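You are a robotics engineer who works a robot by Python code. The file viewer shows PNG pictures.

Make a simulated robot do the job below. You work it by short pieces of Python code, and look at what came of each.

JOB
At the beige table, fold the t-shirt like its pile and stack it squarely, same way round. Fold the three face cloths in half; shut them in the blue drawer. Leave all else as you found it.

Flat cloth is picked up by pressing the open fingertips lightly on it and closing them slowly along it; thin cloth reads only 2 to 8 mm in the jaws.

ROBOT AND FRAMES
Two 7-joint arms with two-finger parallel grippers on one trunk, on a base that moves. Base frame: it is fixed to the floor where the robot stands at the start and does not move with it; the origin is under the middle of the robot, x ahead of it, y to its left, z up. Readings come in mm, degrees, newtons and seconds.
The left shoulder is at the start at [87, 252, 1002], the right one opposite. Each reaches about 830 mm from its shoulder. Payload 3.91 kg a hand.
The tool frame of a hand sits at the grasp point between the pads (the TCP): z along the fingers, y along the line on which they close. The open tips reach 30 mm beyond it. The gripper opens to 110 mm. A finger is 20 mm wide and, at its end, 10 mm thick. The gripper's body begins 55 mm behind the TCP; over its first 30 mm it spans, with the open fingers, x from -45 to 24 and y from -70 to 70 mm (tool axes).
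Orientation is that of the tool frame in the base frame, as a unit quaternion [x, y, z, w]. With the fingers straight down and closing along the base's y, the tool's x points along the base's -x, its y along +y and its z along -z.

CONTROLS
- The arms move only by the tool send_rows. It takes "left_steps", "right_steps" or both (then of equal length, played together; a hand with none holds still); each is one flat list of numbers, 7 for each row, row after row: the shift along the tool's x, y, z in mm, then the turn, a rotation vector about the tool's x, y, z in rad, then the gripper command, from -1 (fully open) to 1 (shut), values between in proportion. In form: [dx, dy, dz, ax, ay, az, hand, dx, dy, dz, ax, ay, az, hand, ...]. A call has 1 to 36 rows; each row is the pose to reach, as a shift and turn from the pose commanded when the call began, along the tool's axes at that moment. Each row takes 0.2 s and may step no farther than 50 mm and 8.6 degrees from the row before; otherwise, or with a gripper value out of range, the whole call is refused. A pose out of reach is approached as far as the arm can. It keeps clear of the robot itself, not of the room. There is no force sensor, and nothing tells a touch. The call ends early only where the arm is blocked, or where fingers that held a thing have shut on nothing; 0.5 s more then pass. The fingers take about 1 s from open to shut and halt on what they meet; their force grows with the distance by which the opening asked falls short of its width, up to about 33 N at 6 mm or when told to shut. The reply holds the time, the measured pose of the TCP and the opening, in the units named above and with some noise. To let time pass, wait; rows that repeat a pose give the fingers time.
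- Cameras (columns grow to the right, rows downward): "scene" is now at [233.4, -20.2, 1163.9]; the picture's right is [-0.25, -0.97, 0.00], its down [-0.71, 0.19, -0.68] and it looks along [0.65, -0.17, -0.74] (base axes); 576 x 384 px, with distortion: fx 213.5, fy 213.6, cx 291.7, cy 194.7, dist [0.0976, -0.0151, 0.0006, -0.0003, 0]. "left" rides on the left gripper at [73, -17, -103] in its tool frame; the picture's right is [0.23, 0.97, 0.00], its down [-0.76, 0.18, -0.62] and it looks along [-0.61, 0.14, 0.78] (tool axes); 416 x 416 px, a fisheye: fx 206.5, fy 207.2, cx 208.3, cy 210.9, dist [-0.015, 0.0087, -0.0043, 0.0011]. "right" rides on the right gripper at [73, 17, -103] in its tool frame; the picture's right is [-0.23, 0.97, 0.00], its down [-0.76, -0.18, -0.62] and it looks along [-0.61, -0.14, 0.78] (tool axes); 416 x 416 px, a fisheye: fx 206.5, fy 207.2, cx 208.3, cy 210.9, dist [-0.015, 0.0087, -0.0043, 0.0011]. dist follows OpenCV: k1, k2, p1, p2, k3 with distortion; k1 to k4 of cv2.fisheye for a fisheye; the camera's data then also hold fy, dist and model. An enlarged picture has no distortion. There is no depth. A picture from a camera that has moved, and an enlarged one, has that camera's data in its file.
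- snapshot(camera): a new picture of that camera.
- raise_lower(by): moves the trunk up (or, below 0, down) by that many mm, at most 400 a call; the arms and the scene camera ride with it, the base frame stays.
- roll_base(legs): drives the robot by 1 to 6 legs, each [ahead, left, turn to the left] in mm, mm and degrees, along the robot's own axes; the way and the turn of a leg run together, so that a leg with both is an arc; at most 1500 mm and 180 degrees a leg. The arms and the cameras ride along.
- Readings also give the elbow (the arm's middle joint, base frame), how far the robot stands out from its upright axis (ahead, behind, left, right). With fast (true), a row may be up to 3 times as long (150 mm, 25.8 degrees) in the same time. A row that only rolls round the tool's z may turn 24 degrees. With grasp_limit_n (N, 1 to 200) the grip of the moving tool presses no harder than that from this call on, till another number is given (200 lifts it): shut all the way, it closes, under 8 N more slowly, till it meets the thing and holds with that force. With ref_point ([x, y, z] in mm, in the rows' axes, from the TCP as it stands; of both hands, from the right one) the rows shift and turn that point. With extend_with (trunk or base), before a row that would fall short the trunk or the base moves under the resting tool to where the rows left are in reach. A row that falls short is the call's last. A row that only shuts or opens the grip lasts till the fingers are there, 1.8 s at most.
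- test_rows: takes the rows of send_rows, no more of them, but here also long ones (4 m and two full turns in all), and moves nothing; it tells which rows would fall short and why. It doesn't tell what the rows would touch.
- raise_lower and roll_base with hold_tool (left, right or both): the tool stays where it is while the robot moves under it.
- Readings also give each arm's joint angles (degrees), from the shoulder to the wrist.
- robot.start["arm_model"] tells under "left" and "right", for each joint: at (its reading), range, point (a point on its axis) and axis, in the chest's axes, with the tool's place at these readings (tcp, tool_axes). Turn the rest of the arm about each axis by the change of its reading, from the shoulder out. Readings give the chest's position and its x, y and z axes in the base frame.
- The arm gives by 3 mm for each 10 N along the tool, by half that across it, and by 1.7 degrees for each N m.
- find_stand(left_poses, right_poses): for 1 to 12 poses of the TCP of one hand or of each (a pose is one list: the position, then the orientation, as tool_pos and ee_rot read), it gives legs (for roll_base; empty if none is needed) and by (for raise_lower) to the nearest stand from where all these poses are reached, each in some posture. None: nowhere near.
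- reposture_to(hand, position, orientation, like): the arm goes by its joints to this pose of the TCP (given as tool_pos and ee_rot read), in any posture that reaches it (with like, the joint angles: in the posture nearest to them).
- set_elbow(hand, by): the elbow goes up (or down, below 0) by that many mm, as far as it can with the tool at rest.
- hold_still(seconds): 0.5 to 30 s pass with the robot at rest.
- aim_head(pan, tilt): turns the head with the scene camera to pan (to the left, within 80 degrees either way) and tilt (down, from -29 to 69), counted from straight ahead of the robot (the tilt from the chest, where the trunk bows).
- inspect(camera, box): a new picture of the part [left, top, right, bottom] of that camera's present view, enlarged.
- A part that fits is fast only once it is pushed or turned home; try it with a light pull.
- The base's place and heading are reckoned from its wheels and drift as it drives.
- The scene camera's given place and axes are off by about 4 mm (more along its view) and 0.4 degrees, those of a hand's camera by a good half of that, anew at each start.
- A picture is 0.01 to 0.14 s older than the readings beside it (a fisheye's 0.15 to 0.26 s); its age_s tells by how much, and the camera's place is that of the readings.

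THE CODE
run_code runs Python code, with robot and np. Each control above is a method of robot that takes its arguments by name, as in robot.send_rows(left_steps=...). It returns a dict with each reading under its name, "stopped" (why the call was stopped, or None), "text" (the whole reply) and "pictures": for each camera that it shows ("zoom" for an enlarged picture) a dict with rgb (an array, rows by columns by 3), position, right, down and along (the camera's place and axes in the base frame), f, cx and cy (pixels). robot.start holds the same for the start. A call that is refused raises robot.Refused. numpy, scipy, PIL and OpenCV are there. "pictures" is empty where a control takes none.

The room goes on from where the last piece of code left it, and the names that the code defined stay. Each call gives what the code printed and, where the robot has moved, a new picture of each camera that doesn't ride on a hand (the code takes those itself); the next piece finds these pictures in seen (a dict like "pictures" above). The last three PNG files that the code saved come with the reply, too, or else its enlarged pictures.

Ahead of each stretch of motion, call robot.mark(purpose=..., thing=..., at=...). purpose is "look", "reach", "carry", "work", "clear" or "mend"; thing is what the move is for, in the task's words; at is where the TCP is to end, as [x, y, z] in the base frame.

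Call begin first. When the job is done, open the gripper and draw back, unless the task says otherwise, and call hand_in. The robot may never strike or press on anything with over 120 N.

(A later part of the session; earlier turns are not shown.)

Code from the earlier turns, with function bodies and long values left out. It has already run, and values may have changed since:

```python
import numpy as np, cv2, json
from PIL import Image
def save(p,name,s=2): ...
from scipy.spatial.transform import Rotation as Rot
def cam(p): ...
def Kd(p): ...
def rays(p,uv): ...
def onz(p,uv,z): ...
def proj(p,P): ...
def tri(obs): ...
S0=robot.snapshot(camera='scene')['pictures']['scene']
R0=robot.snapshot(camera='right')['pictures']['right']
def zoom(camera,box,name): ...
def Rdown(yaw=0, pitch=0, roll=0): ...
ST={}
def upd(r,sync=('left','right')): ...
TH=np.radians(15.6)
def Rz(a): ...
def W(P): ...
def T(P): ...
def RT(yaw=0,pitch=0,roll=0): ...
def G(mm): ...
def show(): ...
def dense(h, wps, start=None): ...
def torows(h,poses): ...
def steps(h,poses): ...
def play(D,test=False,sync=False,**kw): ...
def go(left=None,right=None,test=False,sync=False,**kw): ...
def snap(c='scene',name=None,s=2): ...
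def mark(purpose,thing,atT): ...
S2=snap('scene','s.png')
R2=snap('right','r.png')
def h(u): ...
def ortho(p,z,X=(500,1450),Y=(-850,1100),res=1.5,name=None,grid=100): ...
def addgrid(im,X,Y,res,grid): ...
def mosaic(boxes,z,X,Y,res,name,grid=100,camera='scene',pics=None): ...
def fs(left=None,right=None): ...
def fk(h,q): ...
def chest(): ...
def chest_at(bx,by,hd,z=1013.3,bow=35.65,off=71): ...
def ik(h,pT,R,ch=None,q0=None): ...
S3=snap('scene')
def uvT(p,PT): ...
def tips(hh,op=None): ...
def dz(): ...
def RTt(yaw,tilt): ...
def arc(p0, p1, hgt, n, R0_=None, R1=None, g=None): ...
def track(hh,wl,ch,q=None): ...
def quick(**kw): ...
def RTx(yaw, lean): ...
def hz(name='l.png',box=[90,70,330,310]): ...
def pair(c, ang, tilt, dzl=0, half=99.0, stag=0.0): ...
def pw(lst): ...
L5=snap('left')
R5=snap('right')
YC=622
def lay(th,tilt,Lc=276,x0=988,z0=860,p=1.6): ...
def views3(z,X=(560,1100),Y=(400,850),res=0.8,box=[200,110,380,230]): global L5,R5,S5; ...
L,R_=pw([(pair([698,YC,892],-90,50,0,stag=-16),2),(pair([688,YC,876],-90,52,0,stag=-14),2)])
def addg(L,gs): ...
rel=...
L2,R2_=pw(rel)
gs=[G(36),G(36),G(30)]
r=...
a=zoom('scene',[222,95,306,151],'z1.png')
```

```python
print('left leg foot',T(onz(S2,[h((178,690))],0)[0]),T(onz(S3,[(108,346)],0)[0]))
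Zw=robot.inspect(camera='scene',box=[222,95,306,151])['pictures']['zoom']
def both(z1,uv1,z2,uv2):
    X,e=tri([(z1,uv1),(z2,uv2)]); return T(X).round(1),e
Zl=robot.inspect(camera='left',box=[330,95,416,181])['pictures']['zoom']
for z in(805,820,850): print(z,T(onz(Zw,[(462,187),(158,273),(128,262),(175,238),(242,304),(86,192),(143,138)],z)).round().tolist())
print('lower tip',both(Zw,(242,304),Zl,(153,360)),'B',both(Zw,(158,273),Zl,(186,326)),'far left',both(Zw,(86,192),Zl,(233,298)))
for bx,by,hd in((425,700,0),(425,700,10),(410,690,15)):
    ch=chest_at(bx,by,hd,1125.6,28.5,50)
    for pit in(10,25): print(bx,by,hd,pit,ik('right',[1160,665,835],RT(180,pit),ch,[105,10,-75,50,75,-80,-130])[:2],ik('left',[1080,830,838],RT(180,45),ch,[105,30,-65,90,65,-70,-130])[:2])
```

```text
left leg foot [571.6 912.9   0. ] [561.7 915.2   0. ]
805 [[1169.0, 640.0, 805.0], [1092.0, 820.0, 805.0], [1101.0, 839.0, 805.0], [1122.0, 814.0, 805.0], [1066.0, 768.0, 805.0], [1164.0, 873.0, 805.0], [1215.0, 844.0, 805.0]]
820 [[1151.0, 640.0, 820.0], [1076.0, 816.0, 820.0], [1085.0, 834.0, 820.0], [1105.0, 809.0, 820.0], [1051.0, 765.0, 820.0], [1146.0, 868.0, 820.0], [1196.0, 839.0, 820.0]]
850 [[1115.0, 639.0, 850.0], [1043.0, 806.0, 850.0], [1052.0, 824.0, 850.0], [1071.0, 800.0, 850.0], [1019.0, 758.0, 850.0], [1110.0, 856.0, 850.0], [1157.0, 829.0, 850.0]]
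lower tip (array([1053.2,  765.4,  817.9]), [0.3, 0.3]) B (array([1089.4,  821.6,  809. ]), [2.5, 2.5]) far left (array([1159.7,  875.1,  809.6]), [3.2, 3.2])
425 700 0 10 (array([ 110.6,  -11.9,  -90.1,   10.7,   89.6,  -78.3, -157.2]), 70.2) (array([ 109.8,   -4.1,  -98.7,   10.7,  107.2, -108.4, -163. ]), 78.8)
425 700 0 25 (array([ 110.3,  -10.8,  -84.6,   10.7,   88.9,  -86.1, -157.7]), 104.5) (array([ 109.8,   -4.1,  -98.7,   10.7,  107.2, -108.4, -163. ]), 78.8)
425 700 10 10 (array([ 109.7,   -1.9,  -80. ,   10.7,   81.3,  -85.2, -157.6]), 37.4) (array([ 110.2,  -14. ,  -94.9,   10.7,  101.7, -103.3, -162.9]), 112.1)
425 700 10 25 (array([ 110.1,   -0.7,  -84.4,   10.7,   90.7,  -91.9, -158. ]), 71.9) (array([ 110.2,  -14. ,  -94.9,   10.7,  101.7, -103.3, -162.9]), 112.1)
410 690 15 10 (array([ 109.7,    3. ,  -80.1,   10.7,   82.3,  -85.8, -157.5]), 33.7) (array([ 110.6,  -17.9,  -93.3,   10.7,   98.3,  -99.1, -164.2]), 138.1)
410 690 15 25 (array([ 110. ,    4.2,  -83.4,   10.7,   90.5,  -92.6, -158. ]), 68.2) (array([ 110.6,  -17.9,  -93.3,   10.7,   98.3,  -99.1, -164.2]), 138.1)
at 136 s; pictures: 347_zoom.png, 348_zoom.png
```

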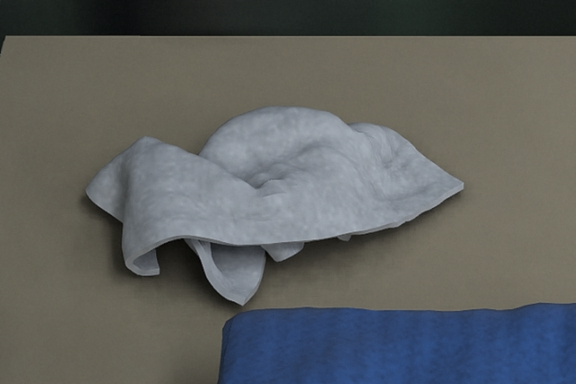

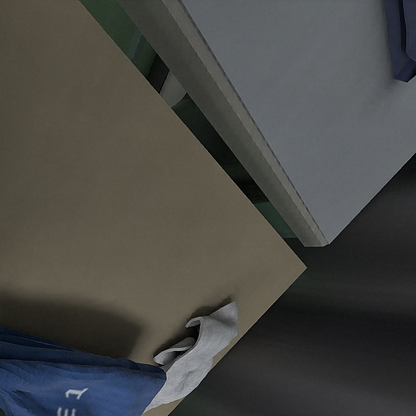

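```python
for bx,by,hd in((425,700,0),(425,700,10),(410,690,15)):
    ch=chest_at(bx,by,hd,1125.6,28.5,50)
    for pit in(10,25,35): print(bx,by,hd,pit,ik('right',[1150,665,835],RTt(180,pit),ch,[105,10,-75,50,75,-80,-130]),ik('left',[1080,830,838],RTt(180,45),ch,[105,30,-65,90,65,-70,-130])[:2])
show()
```

```text
425 700 0 10 (array([ 109.5,  -13.8,  -89.2,   10.7,   80.7,  -69.4, -154.2]), 18.6, array([ 804.9,  556.4, 1067.2])) (array([  92. ,   28.2,  -77.5,   91.3,   25.8,  -69.5, -111.7]), 0.0)
425 700 0 25 (array([ 106.1,   -2.6,  -84.8,   36.9,   60.6,  -64.9, -135.6]), 0.0, array([ 816.6,  493.2, 1047.9])) (array([  92. ,   28.2,  -77.5,   91.3,   25.8,  -69.5, -111.7]), 0.0)
425 700 0 35 (array([ 104.2,    3.5,  -86.9,   51.3,   48.3,  -61.2, -122.5]), 0.0, array([ 816.7,  457.8, 1035.4])) (array([  92. ,   28.2,  -77.5,   91.3,   25.8,  -69.5, -111.7]), 0.0)
425 700 10 10 (array([ 106.4,    9.6,  -79.9,   39.4,   69.8,  -78.1, -139.9]), 0.0, array([ 861.8,  494.1, 1051.5])) (array([  95.4,   13.3,  -80.8,   78.4,   28.1,  -64.2, -116.8]), 0.0)
425 700 10 25 (array([ 104. ,   18.7,  -82.8,   61.2,   56. ,  -70.8, -123.4]), 0.0, array([ 859.5,  441.2, 1038.1])) (array([  95.4,   13.3,  -80.8,   78.4,   28.1,  -64.2, -116.8]), 0.0)
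425 700 10 35 (array([ 101.5,   21.9,  -83.3,   70.1,   43.5,  -67.8, -114.4]), 0.0, array([ 854.4,  421.7, 1026. ])) (array([  95.4,   13.3,  -80.8,   78.4,   28.1,  -64.2, -116.8]), 0.0)
410 690 15 10 (array([ 106. ,   16.1,  -79.3,   42.8,   69.9,  -78.5, -138. ]), 0.0, array([ 867.4,  485.7, 1050.4])) (array([  97.4,    4.9,  -82.1,   66.8,   31.6,  -58.2, -122.3]), 0.0)
410 690 15 25 (array([ 103.4,   24.4,  -81.8,   63.3,   55.9,  -71.2, -122.2]), 0.0, array([ 864.3,  436.7, 1038.2])) (array([  97.4,    4.9,  -82.1,   66.8,   31.6,  -58.2, -122.3]), 0.0)
410 690 15 35 (array([ 100.9,   27.4,  -82.2,   71.8,   43.4,  -68.3, -113.3]), 0.0, array([ 859.1,  418.2, 1026.5])) (array([  97.4,    4.9,  -82.1,   66.8,   31.6,  -58.2, -122.3]), 0.0)
left T [635.5 719.3 962.9] cmd [635.8 721.  962.8] z [0.37, 0.0, -0.93] y [0.93, 0.0, 0.37] open 30.2 elbow [ 646. 1008. 1209.] j [90.8, 27.4, -109.5, 135.3, 48.7, -87.3, 23.6]
right T [641.4 521.8 962.4] cmd [641.8 523.  962.8] z [0.38, 0.0, -0.93] y [-0.93, -0.0, -0.38] open 30.1 elbow [ 562.  224. 1056.] j [53.6, 32.1, -73.7, 136.3, 33.4, -108.3, -4.3]
base T [334.4 628.2] hdg 16.1 chest [ 321.9  627.6 1259.8] trunk [-511.0, 4.0] clock 135.7 stopped None
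at 136 s; pictures: none, as the robot has not moved
```

```python
L=[([680,735,1030],RTt(-115,25),G(36),4),([905,790,1095],RTt(-180,38),G(40),9)]
R_=[([700,530,1030],RTt(115,25),G(40),4),([985,555,1095],RTt(180,33),G(54),9)]
r=go(left=L,right=R_,test=True)
if 'every row' in r['text']:
    mark('reach','white face cloth',[1080,627,960])
    r=go(left=L,right=R_)
    r=robot.raise_lower(by=-130); upd(r)
    r=robot.roll_base(legs=[[88,70,0]]); upd(r); show()
    views3(825,X=(950,1350),Y=(550,950),res=0.75,box=[200,80,380,200])
```

```text
left n 13 max step [34.6  7.3]
right n 13 max step [42.4  7.3]
every row is in reach
left T [945.5 821.1 965.8] cmd [945.5 821.1 965.8] z [0.62, 0.0, -0.79] y [0.0, -1.0, -0.0] open 40.1 elbow [ 715. 1107. 1096.] j [113.4, 40.6, -84.1, 114.9, 51.0, -83.5, -105.4]
right T [1025.9  585.7  964.9] cmd [1025.9  585.7  964.9] z [0.54, 0.0, -0.84] y [0.0, -1.0, -0.0] open 55.1 elbow [ 763.  331. 1050.] j [104.8, 18.3, -68.9, 86.1, 46.2, -89.2, -120.4]
base T [378.6 659.4] hdg 15.4 chest [ 427.   660.3 1126.3] trunk [-381.0, 133.0] clock 145.0 stopped stopped in leg 1: the robot was blocked (the scanner: something stands in the base's way); the commanded pose is now the measured one
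at 145 s; pictures: scene, l.png, o.png
```

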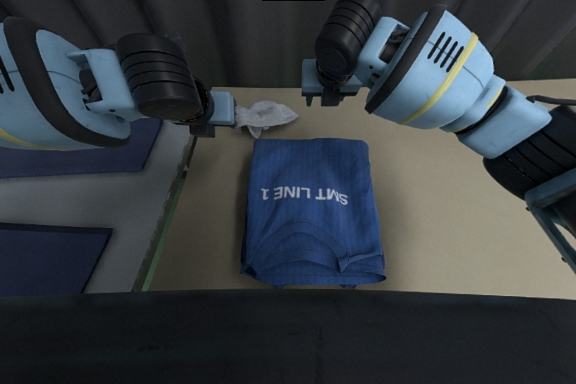

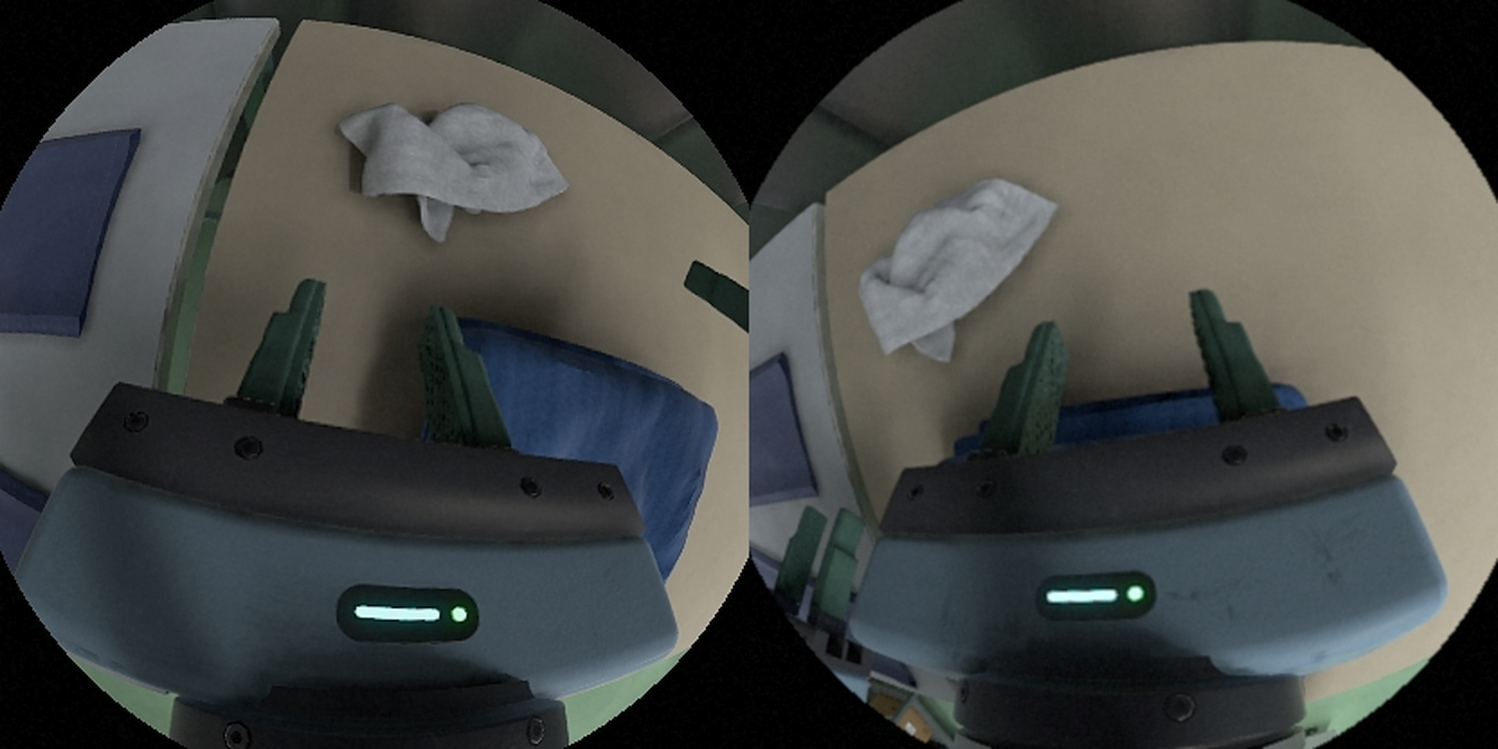

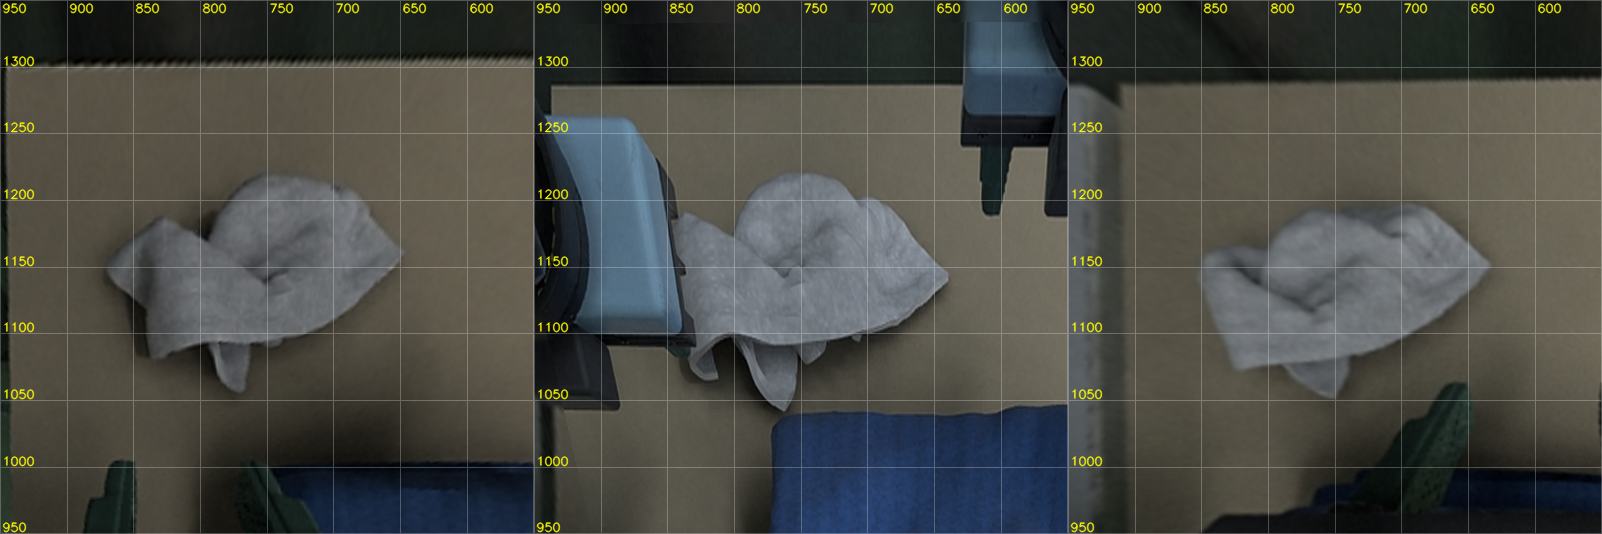

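```python
M=mosaic([[200,120,440,280],[230,200,380,300]],878,(580,1080),(420,840),0.6,'o.png',grid=50)
Zs=zoom('scene',[225,85,309,141],'z1.png')
ZL=robot.inspect(camera='left',box=[180,30,330,180])['pictures']['zoom'];ZR=robot.inspect(camera='right',box=[45,75,195,225])['pictures']['zoom']
Image.fromarray(np.hstack([ZL['rgb'],ZR['rgb']])).resize((1664,832),Image.LANCZOS).save('l.png')
```

```text
at 145 s; pictures: o.png, z1.png, l.png
```

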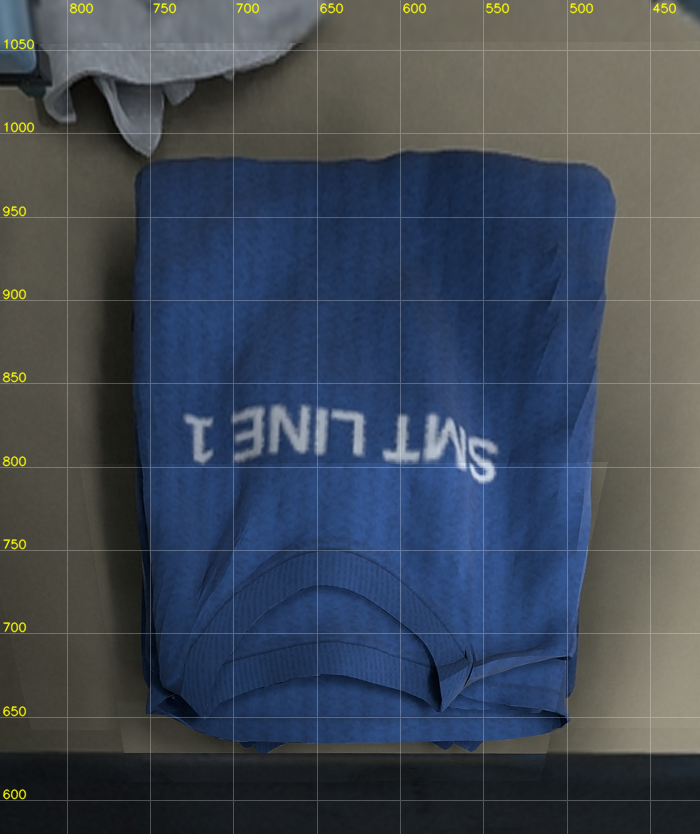

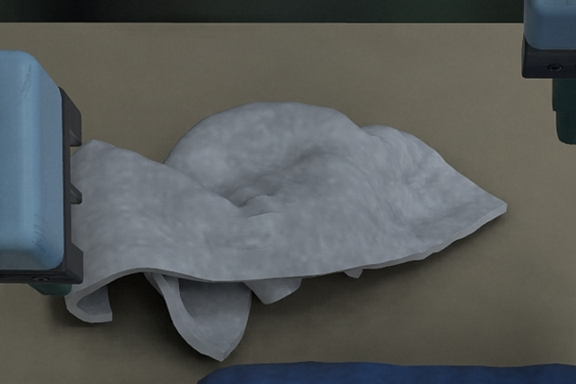

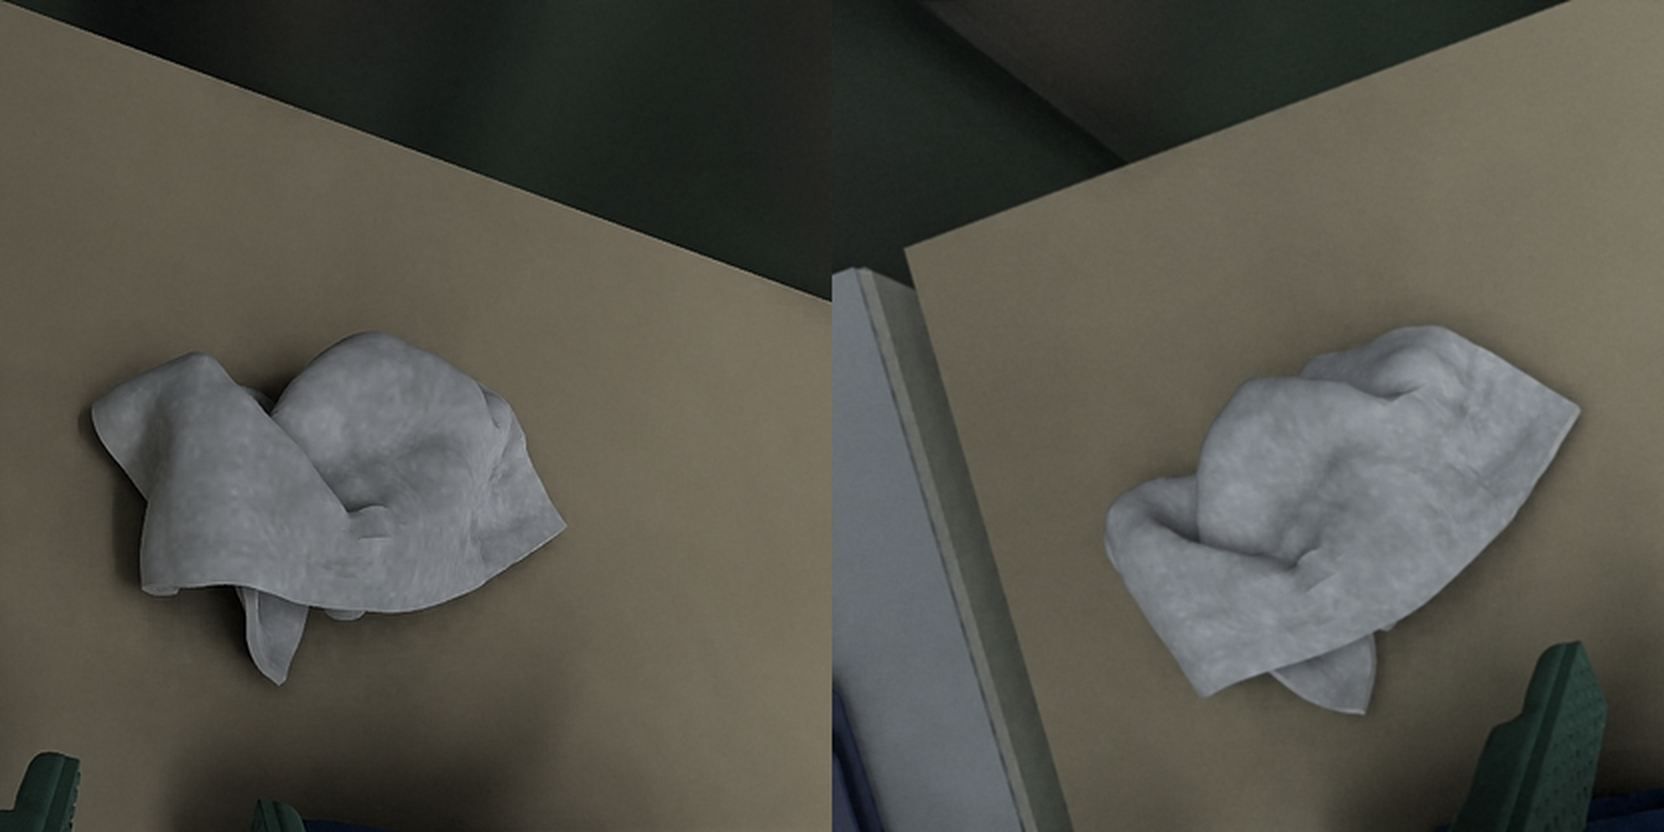

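```python
def t3(*obs):
    X,e=tri(obs); return T(X).round(1).tolist(),e
print('A',t3((Zs,(507,207)),(ZL,h((566,526))),(ZR,h((748,409)))))
print('leg',t3((Zs,(66,298)),(ZL,h((142,586))),(ZR,h((375,697)))))
print('B',t3((Zs,(111,322)),(ZL,h((178,592)))))
print('apex',t3((Zs,(135,270)),(ZL,h((215,585)))))
print('low tip',t3((Zs,(221,360)),(ZL,h((280,684))),(ZR,h((533,713)))))
# edge curve from epipolar matching: scene points against the right view's edge polyline
edgeR=np.array([(375,697),(440,670),(500,650),(555,625),(600,595),(650,550),(686,510),(748,409)],float)
er=np.concatenate([np.linspace(edgeR[i],edgeR[i+1],30) for i in range(len(edgeR)-1)])
for uv in[(80,288),(110,275),(135,269),(170,275),(220,280),(300,275),(400,260),(460,237)]:
    best=min((sum(tri([(Zs,uv),(ZR,h(e_))])[1]),i) for i,e_ in enumerate(er)); print(uv,t3((Zs,uv),(ZR,h(er[best[1]]))))
for pit in(35,42,50): print(pit,ik('right',[1150-30*np.sin(np.radians(pit)),662,804+30*np.cos(np.radians(pit))],RTt(180,pit)))
```

```text
A ([1161.8, 637.5, 811.4], [1.8, 7.5, 6.4])
leg ([1078.8, 832.8, 821.9], [3.5, 5.5, 8.8])
B ([1096.7, 819.9, 798.2], [2.1, 2.1])
apex ([1087.9, 804.3, 832.4], [1.7, 1.7])
low tip ([1056.8, 763.8, 810.2], [1.9, 4.8, 5.8])
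(80, 288) ([1073.0, 821.5, 831.6], [5.2, 5.2])
(110, 275) ([1070.2, 807.5, 843.3], [2.9, 2.9])
(135, 269) ([1067.9, 797.0, 850.9], [0.4, 0.4])
(170, 275) ([1071.6, 783.9, 844.9], [0.1, 0.1])
(220, 280) ([1075.6, 763.9, 839.0], [0.1, 0.1])
(300, 275) ([1081.1, 730.0, 837.2], [0.1, 0.1])
(400, 260) ([1101.9, 687.4, 827.9], [0.0, 0.0])
(460, 237) ([1121.0, 660.8, 825.0], [0.0, 0.0])
35 (array([ 104.5,  -17.9,  -79.3,   10.7,   51.4,  -49.9, -141.5]), 2.2, array([ 744.8,  539.4, 1047.8]))
42 (array([  99.8,   -8. ,  -77.5,   33.2,   34.2,  -53.3, -126. ]), 0.0, array([ 755.4,  484.7, 1018.7]))
50 (array([  97.3,   -3.7,  -80.8,   43. ,   22.9,  -52.2, -114.1]), 0.0, array([ 754.6,  460.4, 1001.7]))
at 145 s; pictures: none, as the robot has not moved
```

```python
def RY(head,yaw,tilt): # hand heading about z, fingers leaning forward by tilt, then roll yaw
    return Rz(TH)*Rot.from_euler('z',head,degrees=True)*Rot.from_euler('y',-tilt,degrees=True)*Rdown(yaw)
def tp(tip,R): return np.array(tip,float)-T(R.apply([0,0,30]))
def tipT(hh): return T(np.array(ST[hh+'_tool_pos'])+Rot.from_quat(ST[hh+'_ee_rot']).apply([0,0,30]))
RLg=RY(-12,180,53); RRg=RY(0,180,42)
L=[(tp([1020,848,900],RY(-10,180,48)),RY(-10,180,48),G(36),4),(tp([1048,843,828],RLg),RLg,G(34),4)]
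R_=[(tp([1125,640,895],RRg),RRg,G(52),4),(tp([1155,654,848],RRg),RRg,G(52),4)]
r=go(left=L+[(tp([1105,831,818],RLg),None,None,3)],right=R_+[(tp([1160,654,808],RRg),None,None,3)],test=True)
if 'every row' in r['text']:
    r=go(left=L,right=R_); show()
    ZL=robot.inspect(camera='left',box=[130,60,310,240])['pictures']['zoom'];ZR=robot.inspect(camera='right',box=[110,60,290,240])['pictures']['zoom']
    Image.fromarray(np.hstack([ZL['rgb'],ZR['rgb']])).resize((1664,832),Image.LANCZOS).save('l.png')
    Zs2=zoom('scene',[225,85,333,157],'z1.png')
```

```text
left n 11 max step [23.9  3.5]
right n 11 max step [32.9  2.3]
every row is in reach
left T [1024.2  847.5  845.8] cmd [1024.6  848.   846.1] z [0.78, -0.16, -0.6] y [-0.2, -0.98, 0.0] open 34.1 elbow [ 689. 1118. 1020.] j [96.8, 42.9, -87.7, 99.3, 23.4, -49.2, -111.7]
right T [1135.   654.4  870.7] cmd [1134.9  654.   870.3] z [0.67, -0.0, -0.74] y [0.0, -1.0, 0.0] open 52.1 elbow [ 763.  468. 1033.] j [102.4, -5.1, -73.9, 39.2, 34.5, -59.0, -128.0]
base T [378.6 659.4] hdg 15.4 chest [ 427.   660.3 1126.3] trunk [-381.0, 133.0] clock 147.1 stopped None
at 147 s; pictures: scene, l.png, z1.png
```

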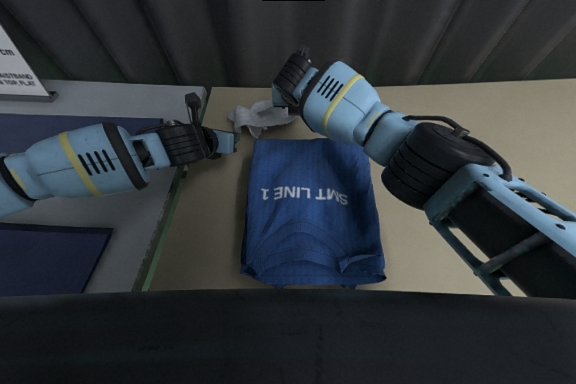

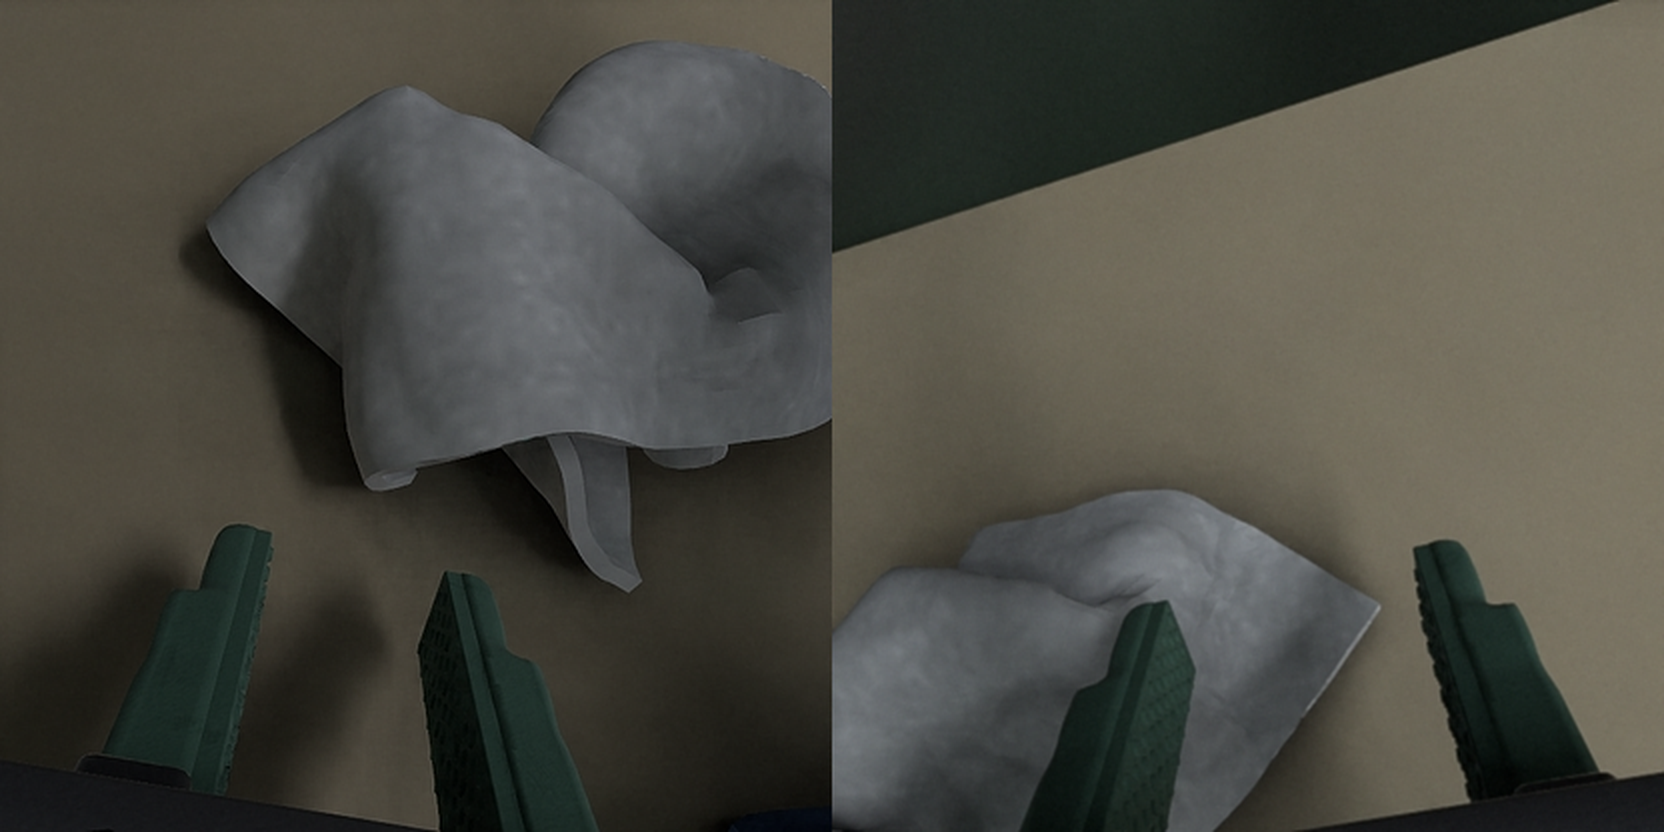

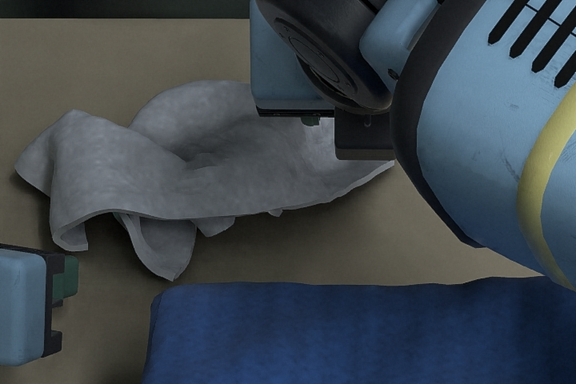

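```python
f18=lambda u:(np.array(u,float)+0.5)/1.8-0.5
print('A',t3((R5,f18((308,204))),(ZR,h((549,606)))))
print('leg',t3((L5,f18((363,196))),(ZL,h((366,484)))),t3((Zs2,(50,236)),(ZL,h((366,484)))))
print('B',t3((Zs2,(87,250)),(ZL,h((412,484)))))
print('low tip',t3((L5,f18((440,241))),(ZL,h((632,588)))),t3((Zs2,(173,280)),(ZL,h((632,588)))))
print('C',t3((L5,f18((340,126))),(ZL,h((207,228)))),t3((Zs2,(14,168)),(ZL,h((207,228)))))
print('apex',t3((Zs2,(105,211)),(ZL,h((530,440)))), 'lower edge',t3((Zs2,(122,217)),(ZL,h((558,440)))))
print(tipT('left'),tipT('right'))
```

```text
A ([1159.0, 636.6, 811.0], [0.0, 0.0])
leg ([1081.2, 835.8, 822.4], [0.2, 0.2]) ([1081.1, 835.8, 821.8], [0.3, 0.3])
B ([1091.9, 819.2, 803.4], [1.6, 1.6])
low tip ([1058.0, 768.3, 819.6], [1.1, 1.1]) ([1058.6, 764.6, 811.8], [1.8, 1.8])
C ([1147.4, 870.0, 824.4], [1.3, 1.3]) ([1160.0, 871.7, 809.5], [3.3, 3.3])
apex ([1083.0, 801.6, 838.5], [0.7, 0.7]) lower edge ([1085.3, 792.8, 833.9], [1.9, 1.9])
[1047.7  842.5  827.8] [1155.1  654.4  848.4]
at 147 s; pictures: none, as the robot has not moved
```

```python
mark('reach','white face cloth, two corners',tp([1163,656,807],RRg))
L=[(tp([1068,838,817],RLg),None,None,2),(tp([1104,829,815.5],RLg),None,None,3)]
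R_=[(tp([1162,656,822],RRg),None,None,2),(tp([1163,656,807],RRg),None,None,3)]
r=go(left=L,right=R_); print(dz(),tipT('left'),tipT('right'))
hz('a.png',box=[120,70,300,250])
r=go(left=[(tp([1104,828,815.5],RLg),None,1,9),(None,None,1,1)],right=[(tp([1163,664,806.5],RRg),None,1,9),(None,None,1,1)]); print(dz(),r['stopped'])
hz(box=[120,70,300,250])
```

```text
{'left': ([1080.4, 833.9, 834.1], [-0.1, -0.1, 0.5], 34.1), 'right': ([1143.2, 656.2, 832.3], [0.2, 0.2, 3.0], 51.8)} [1103.9  828.9  816.1] [1163.3  656.2  810.1]
{'left': ([1080.1, 833.2, 833.6], [-0.5, 0.3, 0.0], 5.3), 'right': ([1143.2, 668.2, 832.2], [0.3, 4.2, 3.4], 3.4)} None
at 157 s; pictures: scene, a.png, l.png
```

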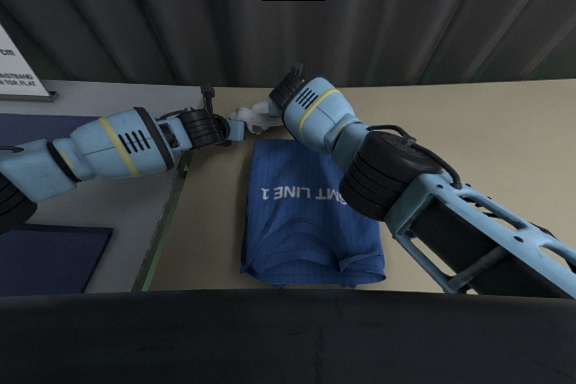

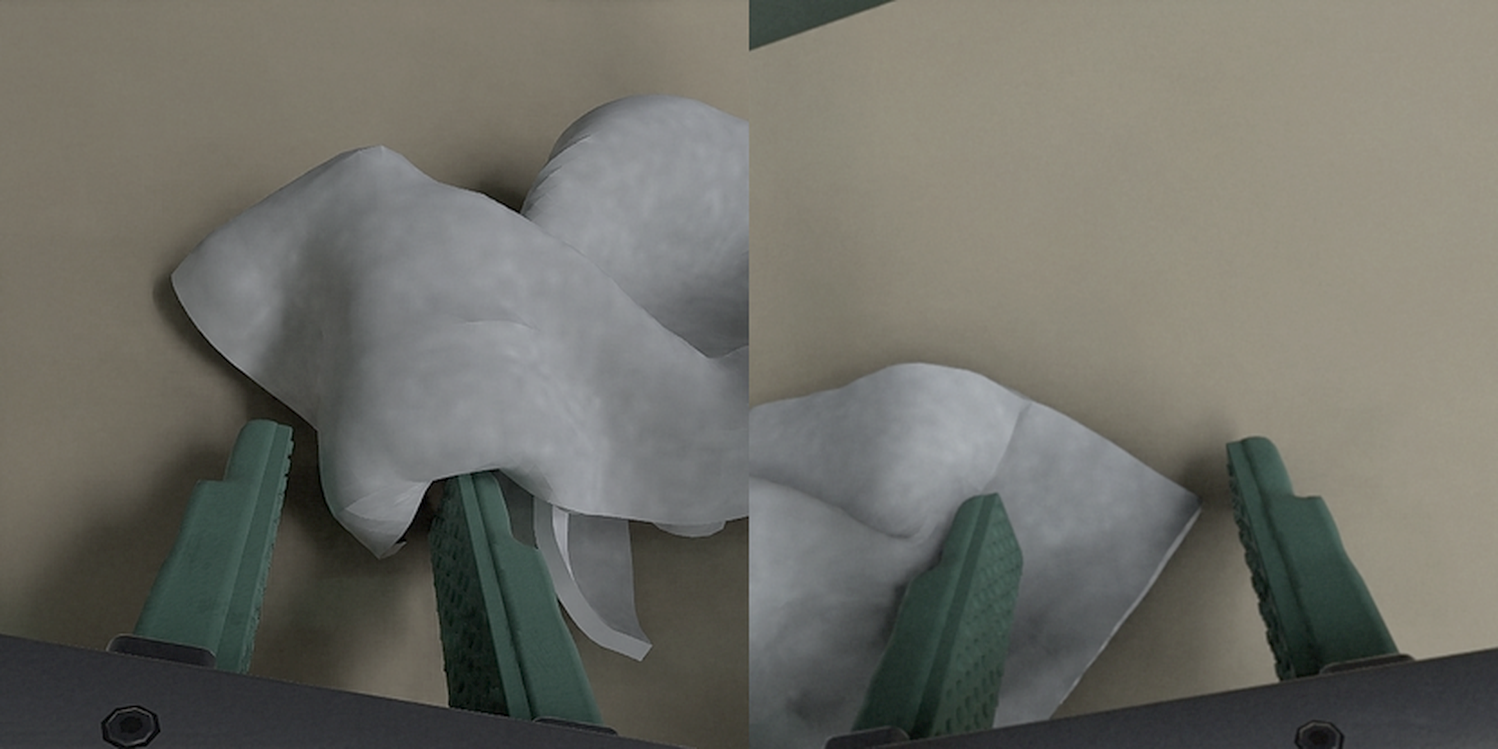

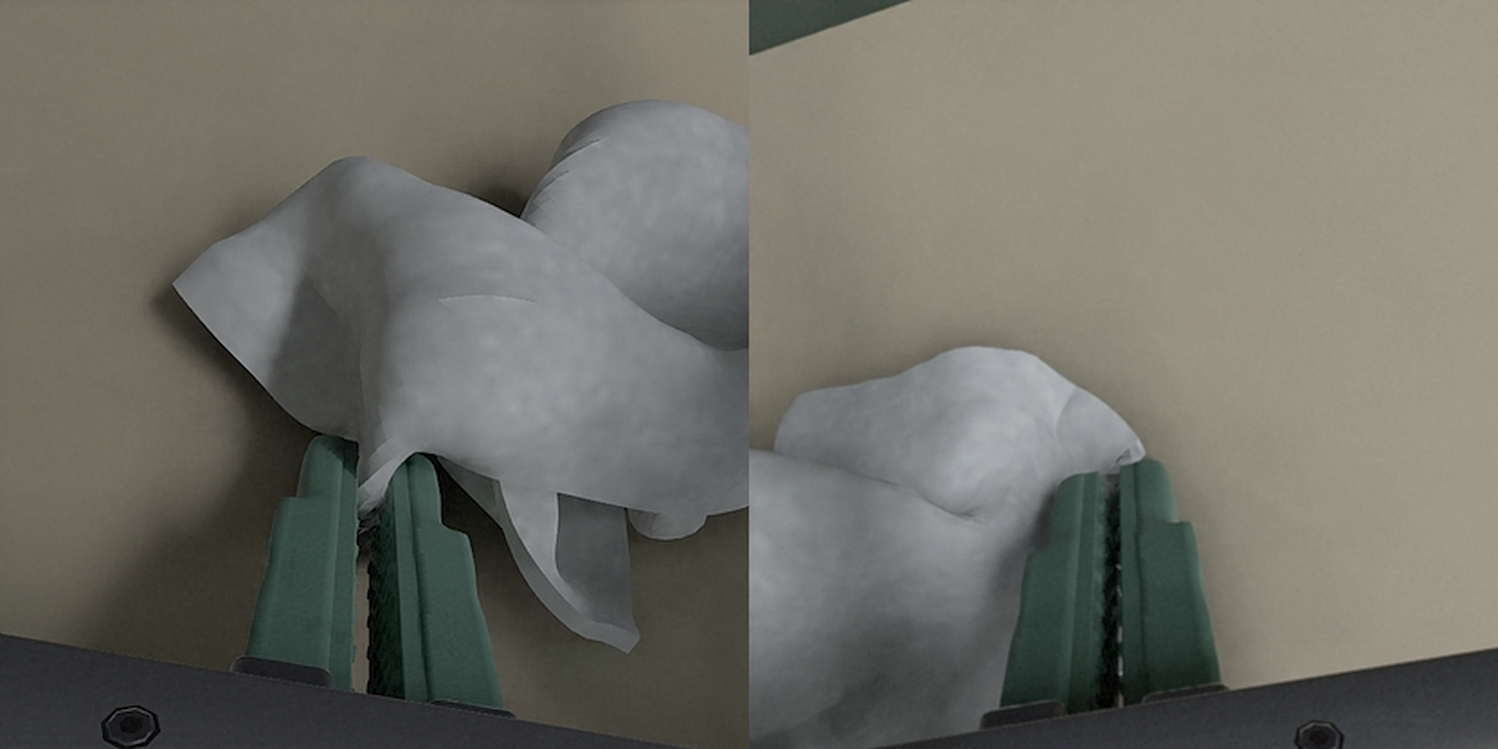

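```python
RLh=RY(0,180,48); RRh=RY(0,180,48)
L=[(tp([1104,829,840],RLg),RLg,None,2),(tp([1108,832,940],RY(-8,180,52)),RY(-8,180,52),None,4),(tp([1100,818,1060],RY(-3,180,50)),RY(-3,180,50),None,4),(tp([1090,805,1130],RLh),RLh,None,4)]
R_=[(tp([1160,664,835],RRg),RRg,None,2),(tp([1140,648,940],RY(0,180,44)),RY(0,180,44),None,4),(tp([1108,618,1060],RY(0,180,46)),RY(0,180,46),None,4),(tp([1090,602,1130],RRh),RRh,None,4)]
r=go(left=L,right=R_,test=True)
if 'every row' in r['text']:
    mark('carry','white face cloth',L[-1][0])
    r=go(left=L,right=R_); print(dz(),r['stopped'])
    L5=snap('left');R5=snap('right')
    Image.fromarray(np.hstack([L5['rgb'],R5['rgb']])).resize((1498,749),Image.LANCZOS).save('l.png')
    Zs=zoom('scene',[170,0,410,160],'z1.png')
```

```text
left n 14 max step [33.2  1.3]
right n 14 max step [34.7  0.5]
every row is in reach
{'left': ([1067.3, 803.3, 1150.5], [-0.4, -1.7, 0.4], 6.5), 'right': ([1067.2, 602.8, 1151.7], [-0.5, 0.8, 1.6], 3.4)} None
at 161 s; pictures: scene, l.png, z1.png
```

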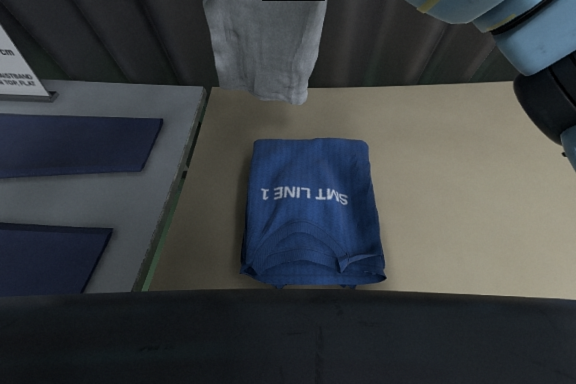

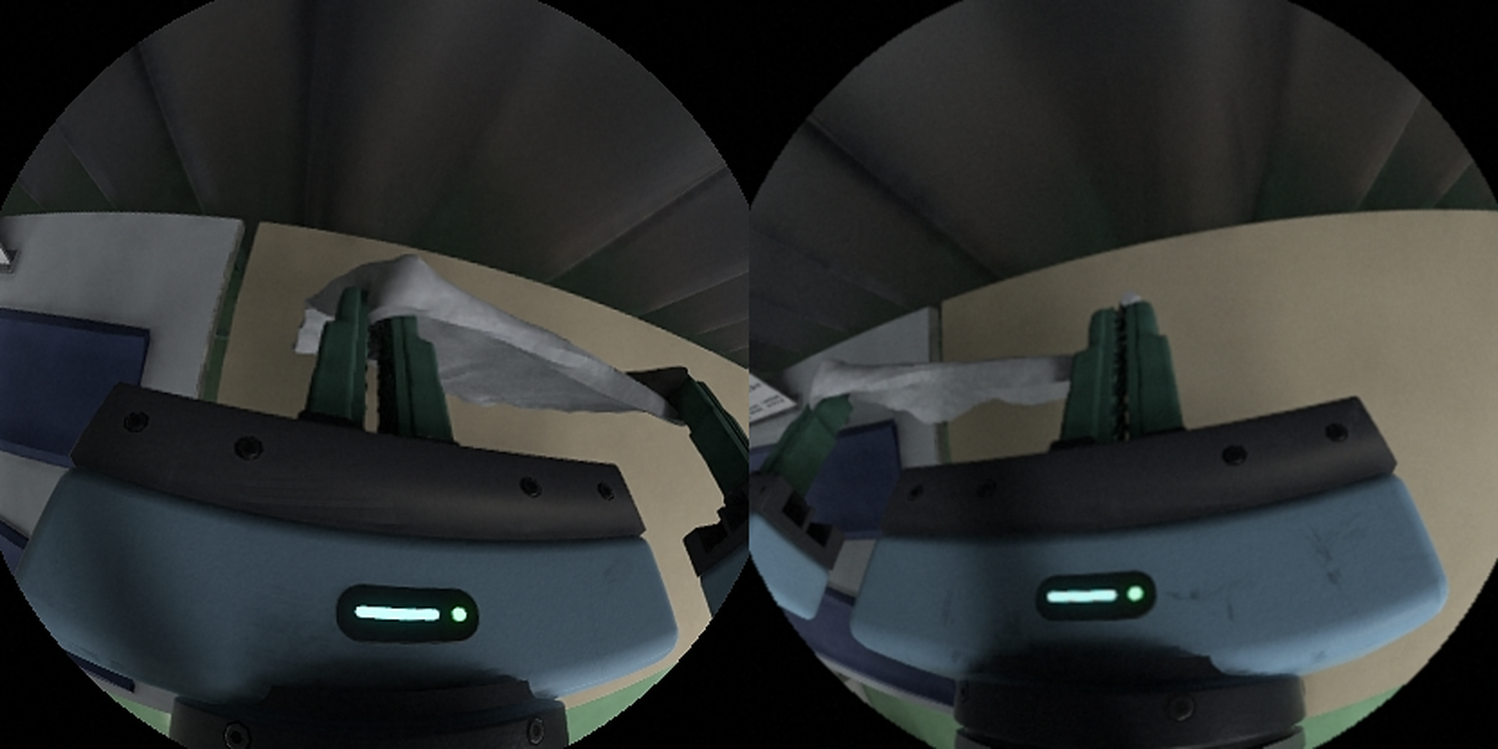

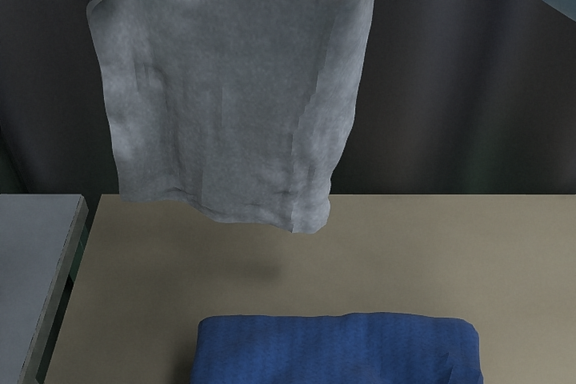

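```python
print('shelf post foot',T(onz(S0,[h((768,526))],0)[0]),t3((S0,h((768,526))),(R0,h((339,272)))),t3((S0,h((768,526))),(R2,h((258,181)))))
print('table leg foot',T(onz(S0,[h((700,499))],0)[0]),t3((S0,h((700,499))),(R2,h((315,221)))))
print('shelf back-left post/board',t3((S0,h((722,165))),(S3,(560,200))) if 0 else '', T(onz(S0,[h((722,165)),h((935,275)),h((975,84))],800)).round().tolist())
for nm,p,uvs in(('post S0',S0,[h((1135,10)),h((935,275)),h((860,400))]),):
    o=T(p['position'])
    for uv in uvs:
        d=T(rays(p,[uv])[0]); k=(-800-o[1])/d[1]; print(nm,o+d*k)
print('table corner',t3((S0,h((842,254))),(R2,h((72,425)))))
print('handle L',t3((R2,h((462,243))),(S2,h((1030,660)))),'handle R',t3((R2,h((331,270))),(S0,h((720,364)))))
print('drawer front bottom-left',t3((R2,h((640,236))),(S2,h((799,618)))))
```

```text
shelf post foot [ 433.4 -804.6    0. ] ([429.4, -812.7, -14.3], [6.6, 6.6]) ([434.5, -793.9, 11.3], [4.6, 4.6])
table leg foot [ 588.6 -695.4    0. ] ([579.9, -682.1, 25.9], [0.6, 0.6])
shelf back-left post/board  [[915.0, -823.0, 800.0], [448.0, -794.0, 800.0], [938.0, -1706.0, 800.0]]
post S0 [ 445.9 -800.  1072.8]
post S0 [ 449.5 -800.   796.9]
post S0 [ 429.5 -800.   543.6]
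table corner ([554.8, -736.8, 795.6], [4.8, 4.8])
handle L ([535.3, -396.1, 699.4], [1.8, 1.8]) handle R ([527.8, -495.0, 707.6], [6.0, 6.0])
drawer front bottom-left ([565.1, -224.8, 643.8], [0.6, 0.6])
at 161 s; pictures: none, as the robot has not moved
```

```python
def baseT():
    x,y,a=ST['robot x, y, heading']; p=T([x,y,0]); return p[0],p[1],a-np.degrees(TH)
def leg_to(X,Y,hd,frm=None):
    # one leg whose arc ends at the given stand
    x,y,a=frm if frm else baseT(); d=Rot.from_euler('z',-a,degrees=True).apply([X-x,Y-y,0])[:2]; t=np.radians(hd-a)
    if abs(t)>1e-3:
        V=np.array([[np.sin(t),-(1-np.cos(t))],[1-np.cos(t),np.sin(t)]])/t; d=np.linalg.solve(V,d)
    return [float(d[0]),float(d[1]),float(hd-a)]
x,y,a=baseT()
legs=[[0,-410,0],leg_to(300,-130,-28,(x,y-410,a))]; print(legs)
mark('carry','white face cloth',[930,-420,1150])
r=robot.roll_base(legs=legs); upd(r)
r=robot.aim_head(pan=12,tilt=50); upd(r); show(); print(baseT())
S6=snap('scene','s.png')
```

```text
[[0, -410, 0], [16.384032898094542, -390.9192042526813, -27.8]]
left T [ 976.6 -326.8 1151.6] cmd [ 976.6 -326.8 1151.6] z [0.65, -0.36, -0.67] y [-0.49, -0.87, 0.0] open 6.4 elbow [ 810.   33. 1186.] j [130.5, 26.7, -79.8, 82.8, 59.1, -79.3, -124.2]
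right T [ 880.1 -500.9 1152.7] cmd [ 880.1 -500.9 1152.7] z [0.65, -0.35, -0.67] y [-0.48, -0.88, -0.0] open 3.4 elbow [ 512. -565. 1144.] j [120.9, 11.7, -63.5, 75.6, 44.0, -89.8, -127.0]
base T [ 305.8 -115.7] hdg -13.0 chest [ 347.9 -141.1 1126.3] trunk [-381.0, 133.0] clock 170.4 stopped None
(np.float64(305.75327298735175), np.float64(-115.68464054282214), np.float64(-28.6))
at 171 s; pictures: scene, s.png
```

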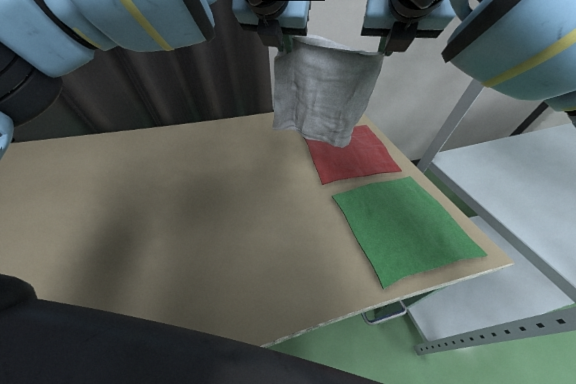

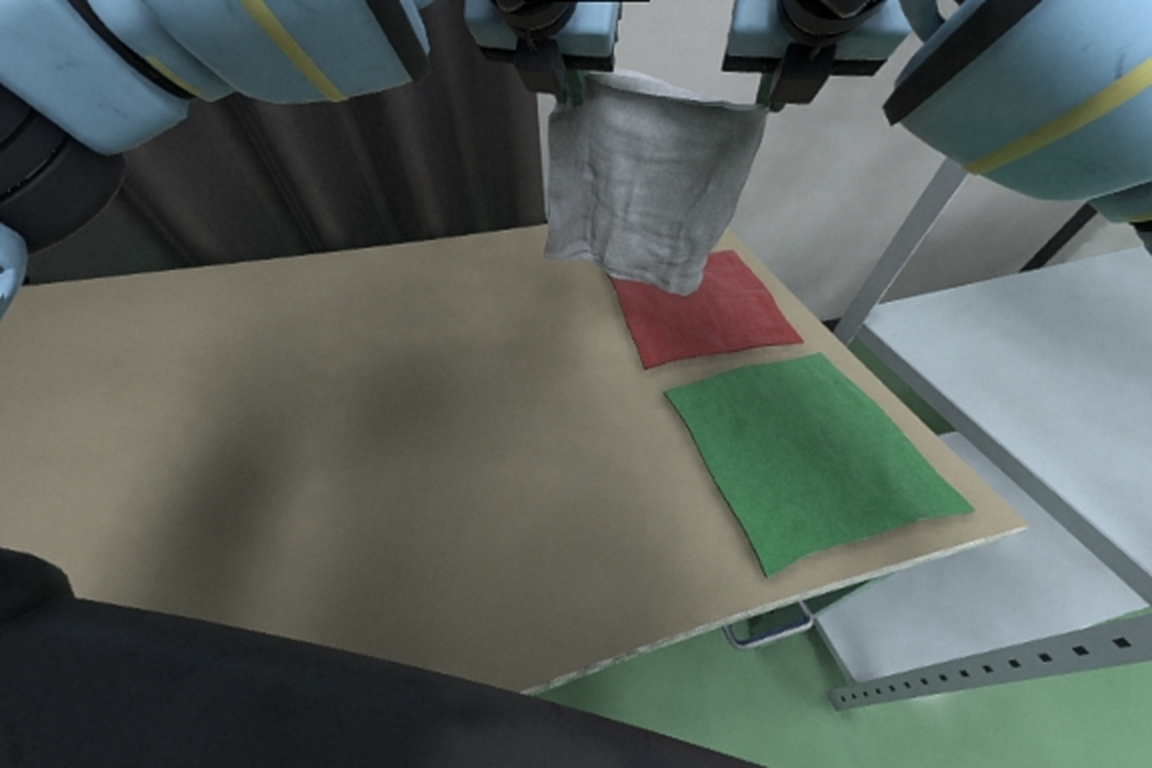

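```python
Zs=zoom('scene',[236,25,428,153],'z1.png')
a_,b_=tipT('left'),tipT('right'); print(a_,b_,np.linalg.norm(a_-b_))
u=(a_-b_); u[2]=0; u/=np.linalg.norm(u); mid=(a_+b_)/2
ss=np.arange(200,-200,-0.6); zz=np.arange(40,-330,-0.6); SS,ZZ=np.meshgrid(ss,zz)
P=W(mid+SS.reshape(-1,1)*u+ZZ.reshape(-1,1)*np.array([0,0,1.])); uv=proj(Zs,P).reshape(SS.shape+(2,)).astype(np.float32)
im=addgrid(cv2.remap(Zs['rgb'],uv[...,0],uv[...,1],cv2.INTER_CUBIC),(-330,40),(-200,200),0.6,50); Image.fromarray(im).save('l.png')
M=mosaic([[280,100,520,260],[300,200,540,360]],806,(480,1250),(-850,50),1.0,'o.png')
```

```text
[ 996.1 -337.6 1131.5] [ 899.7 -511.5 1132.6] 198.81990853561936
at 171 s; pictures: z1.png, l.png, o.png
```

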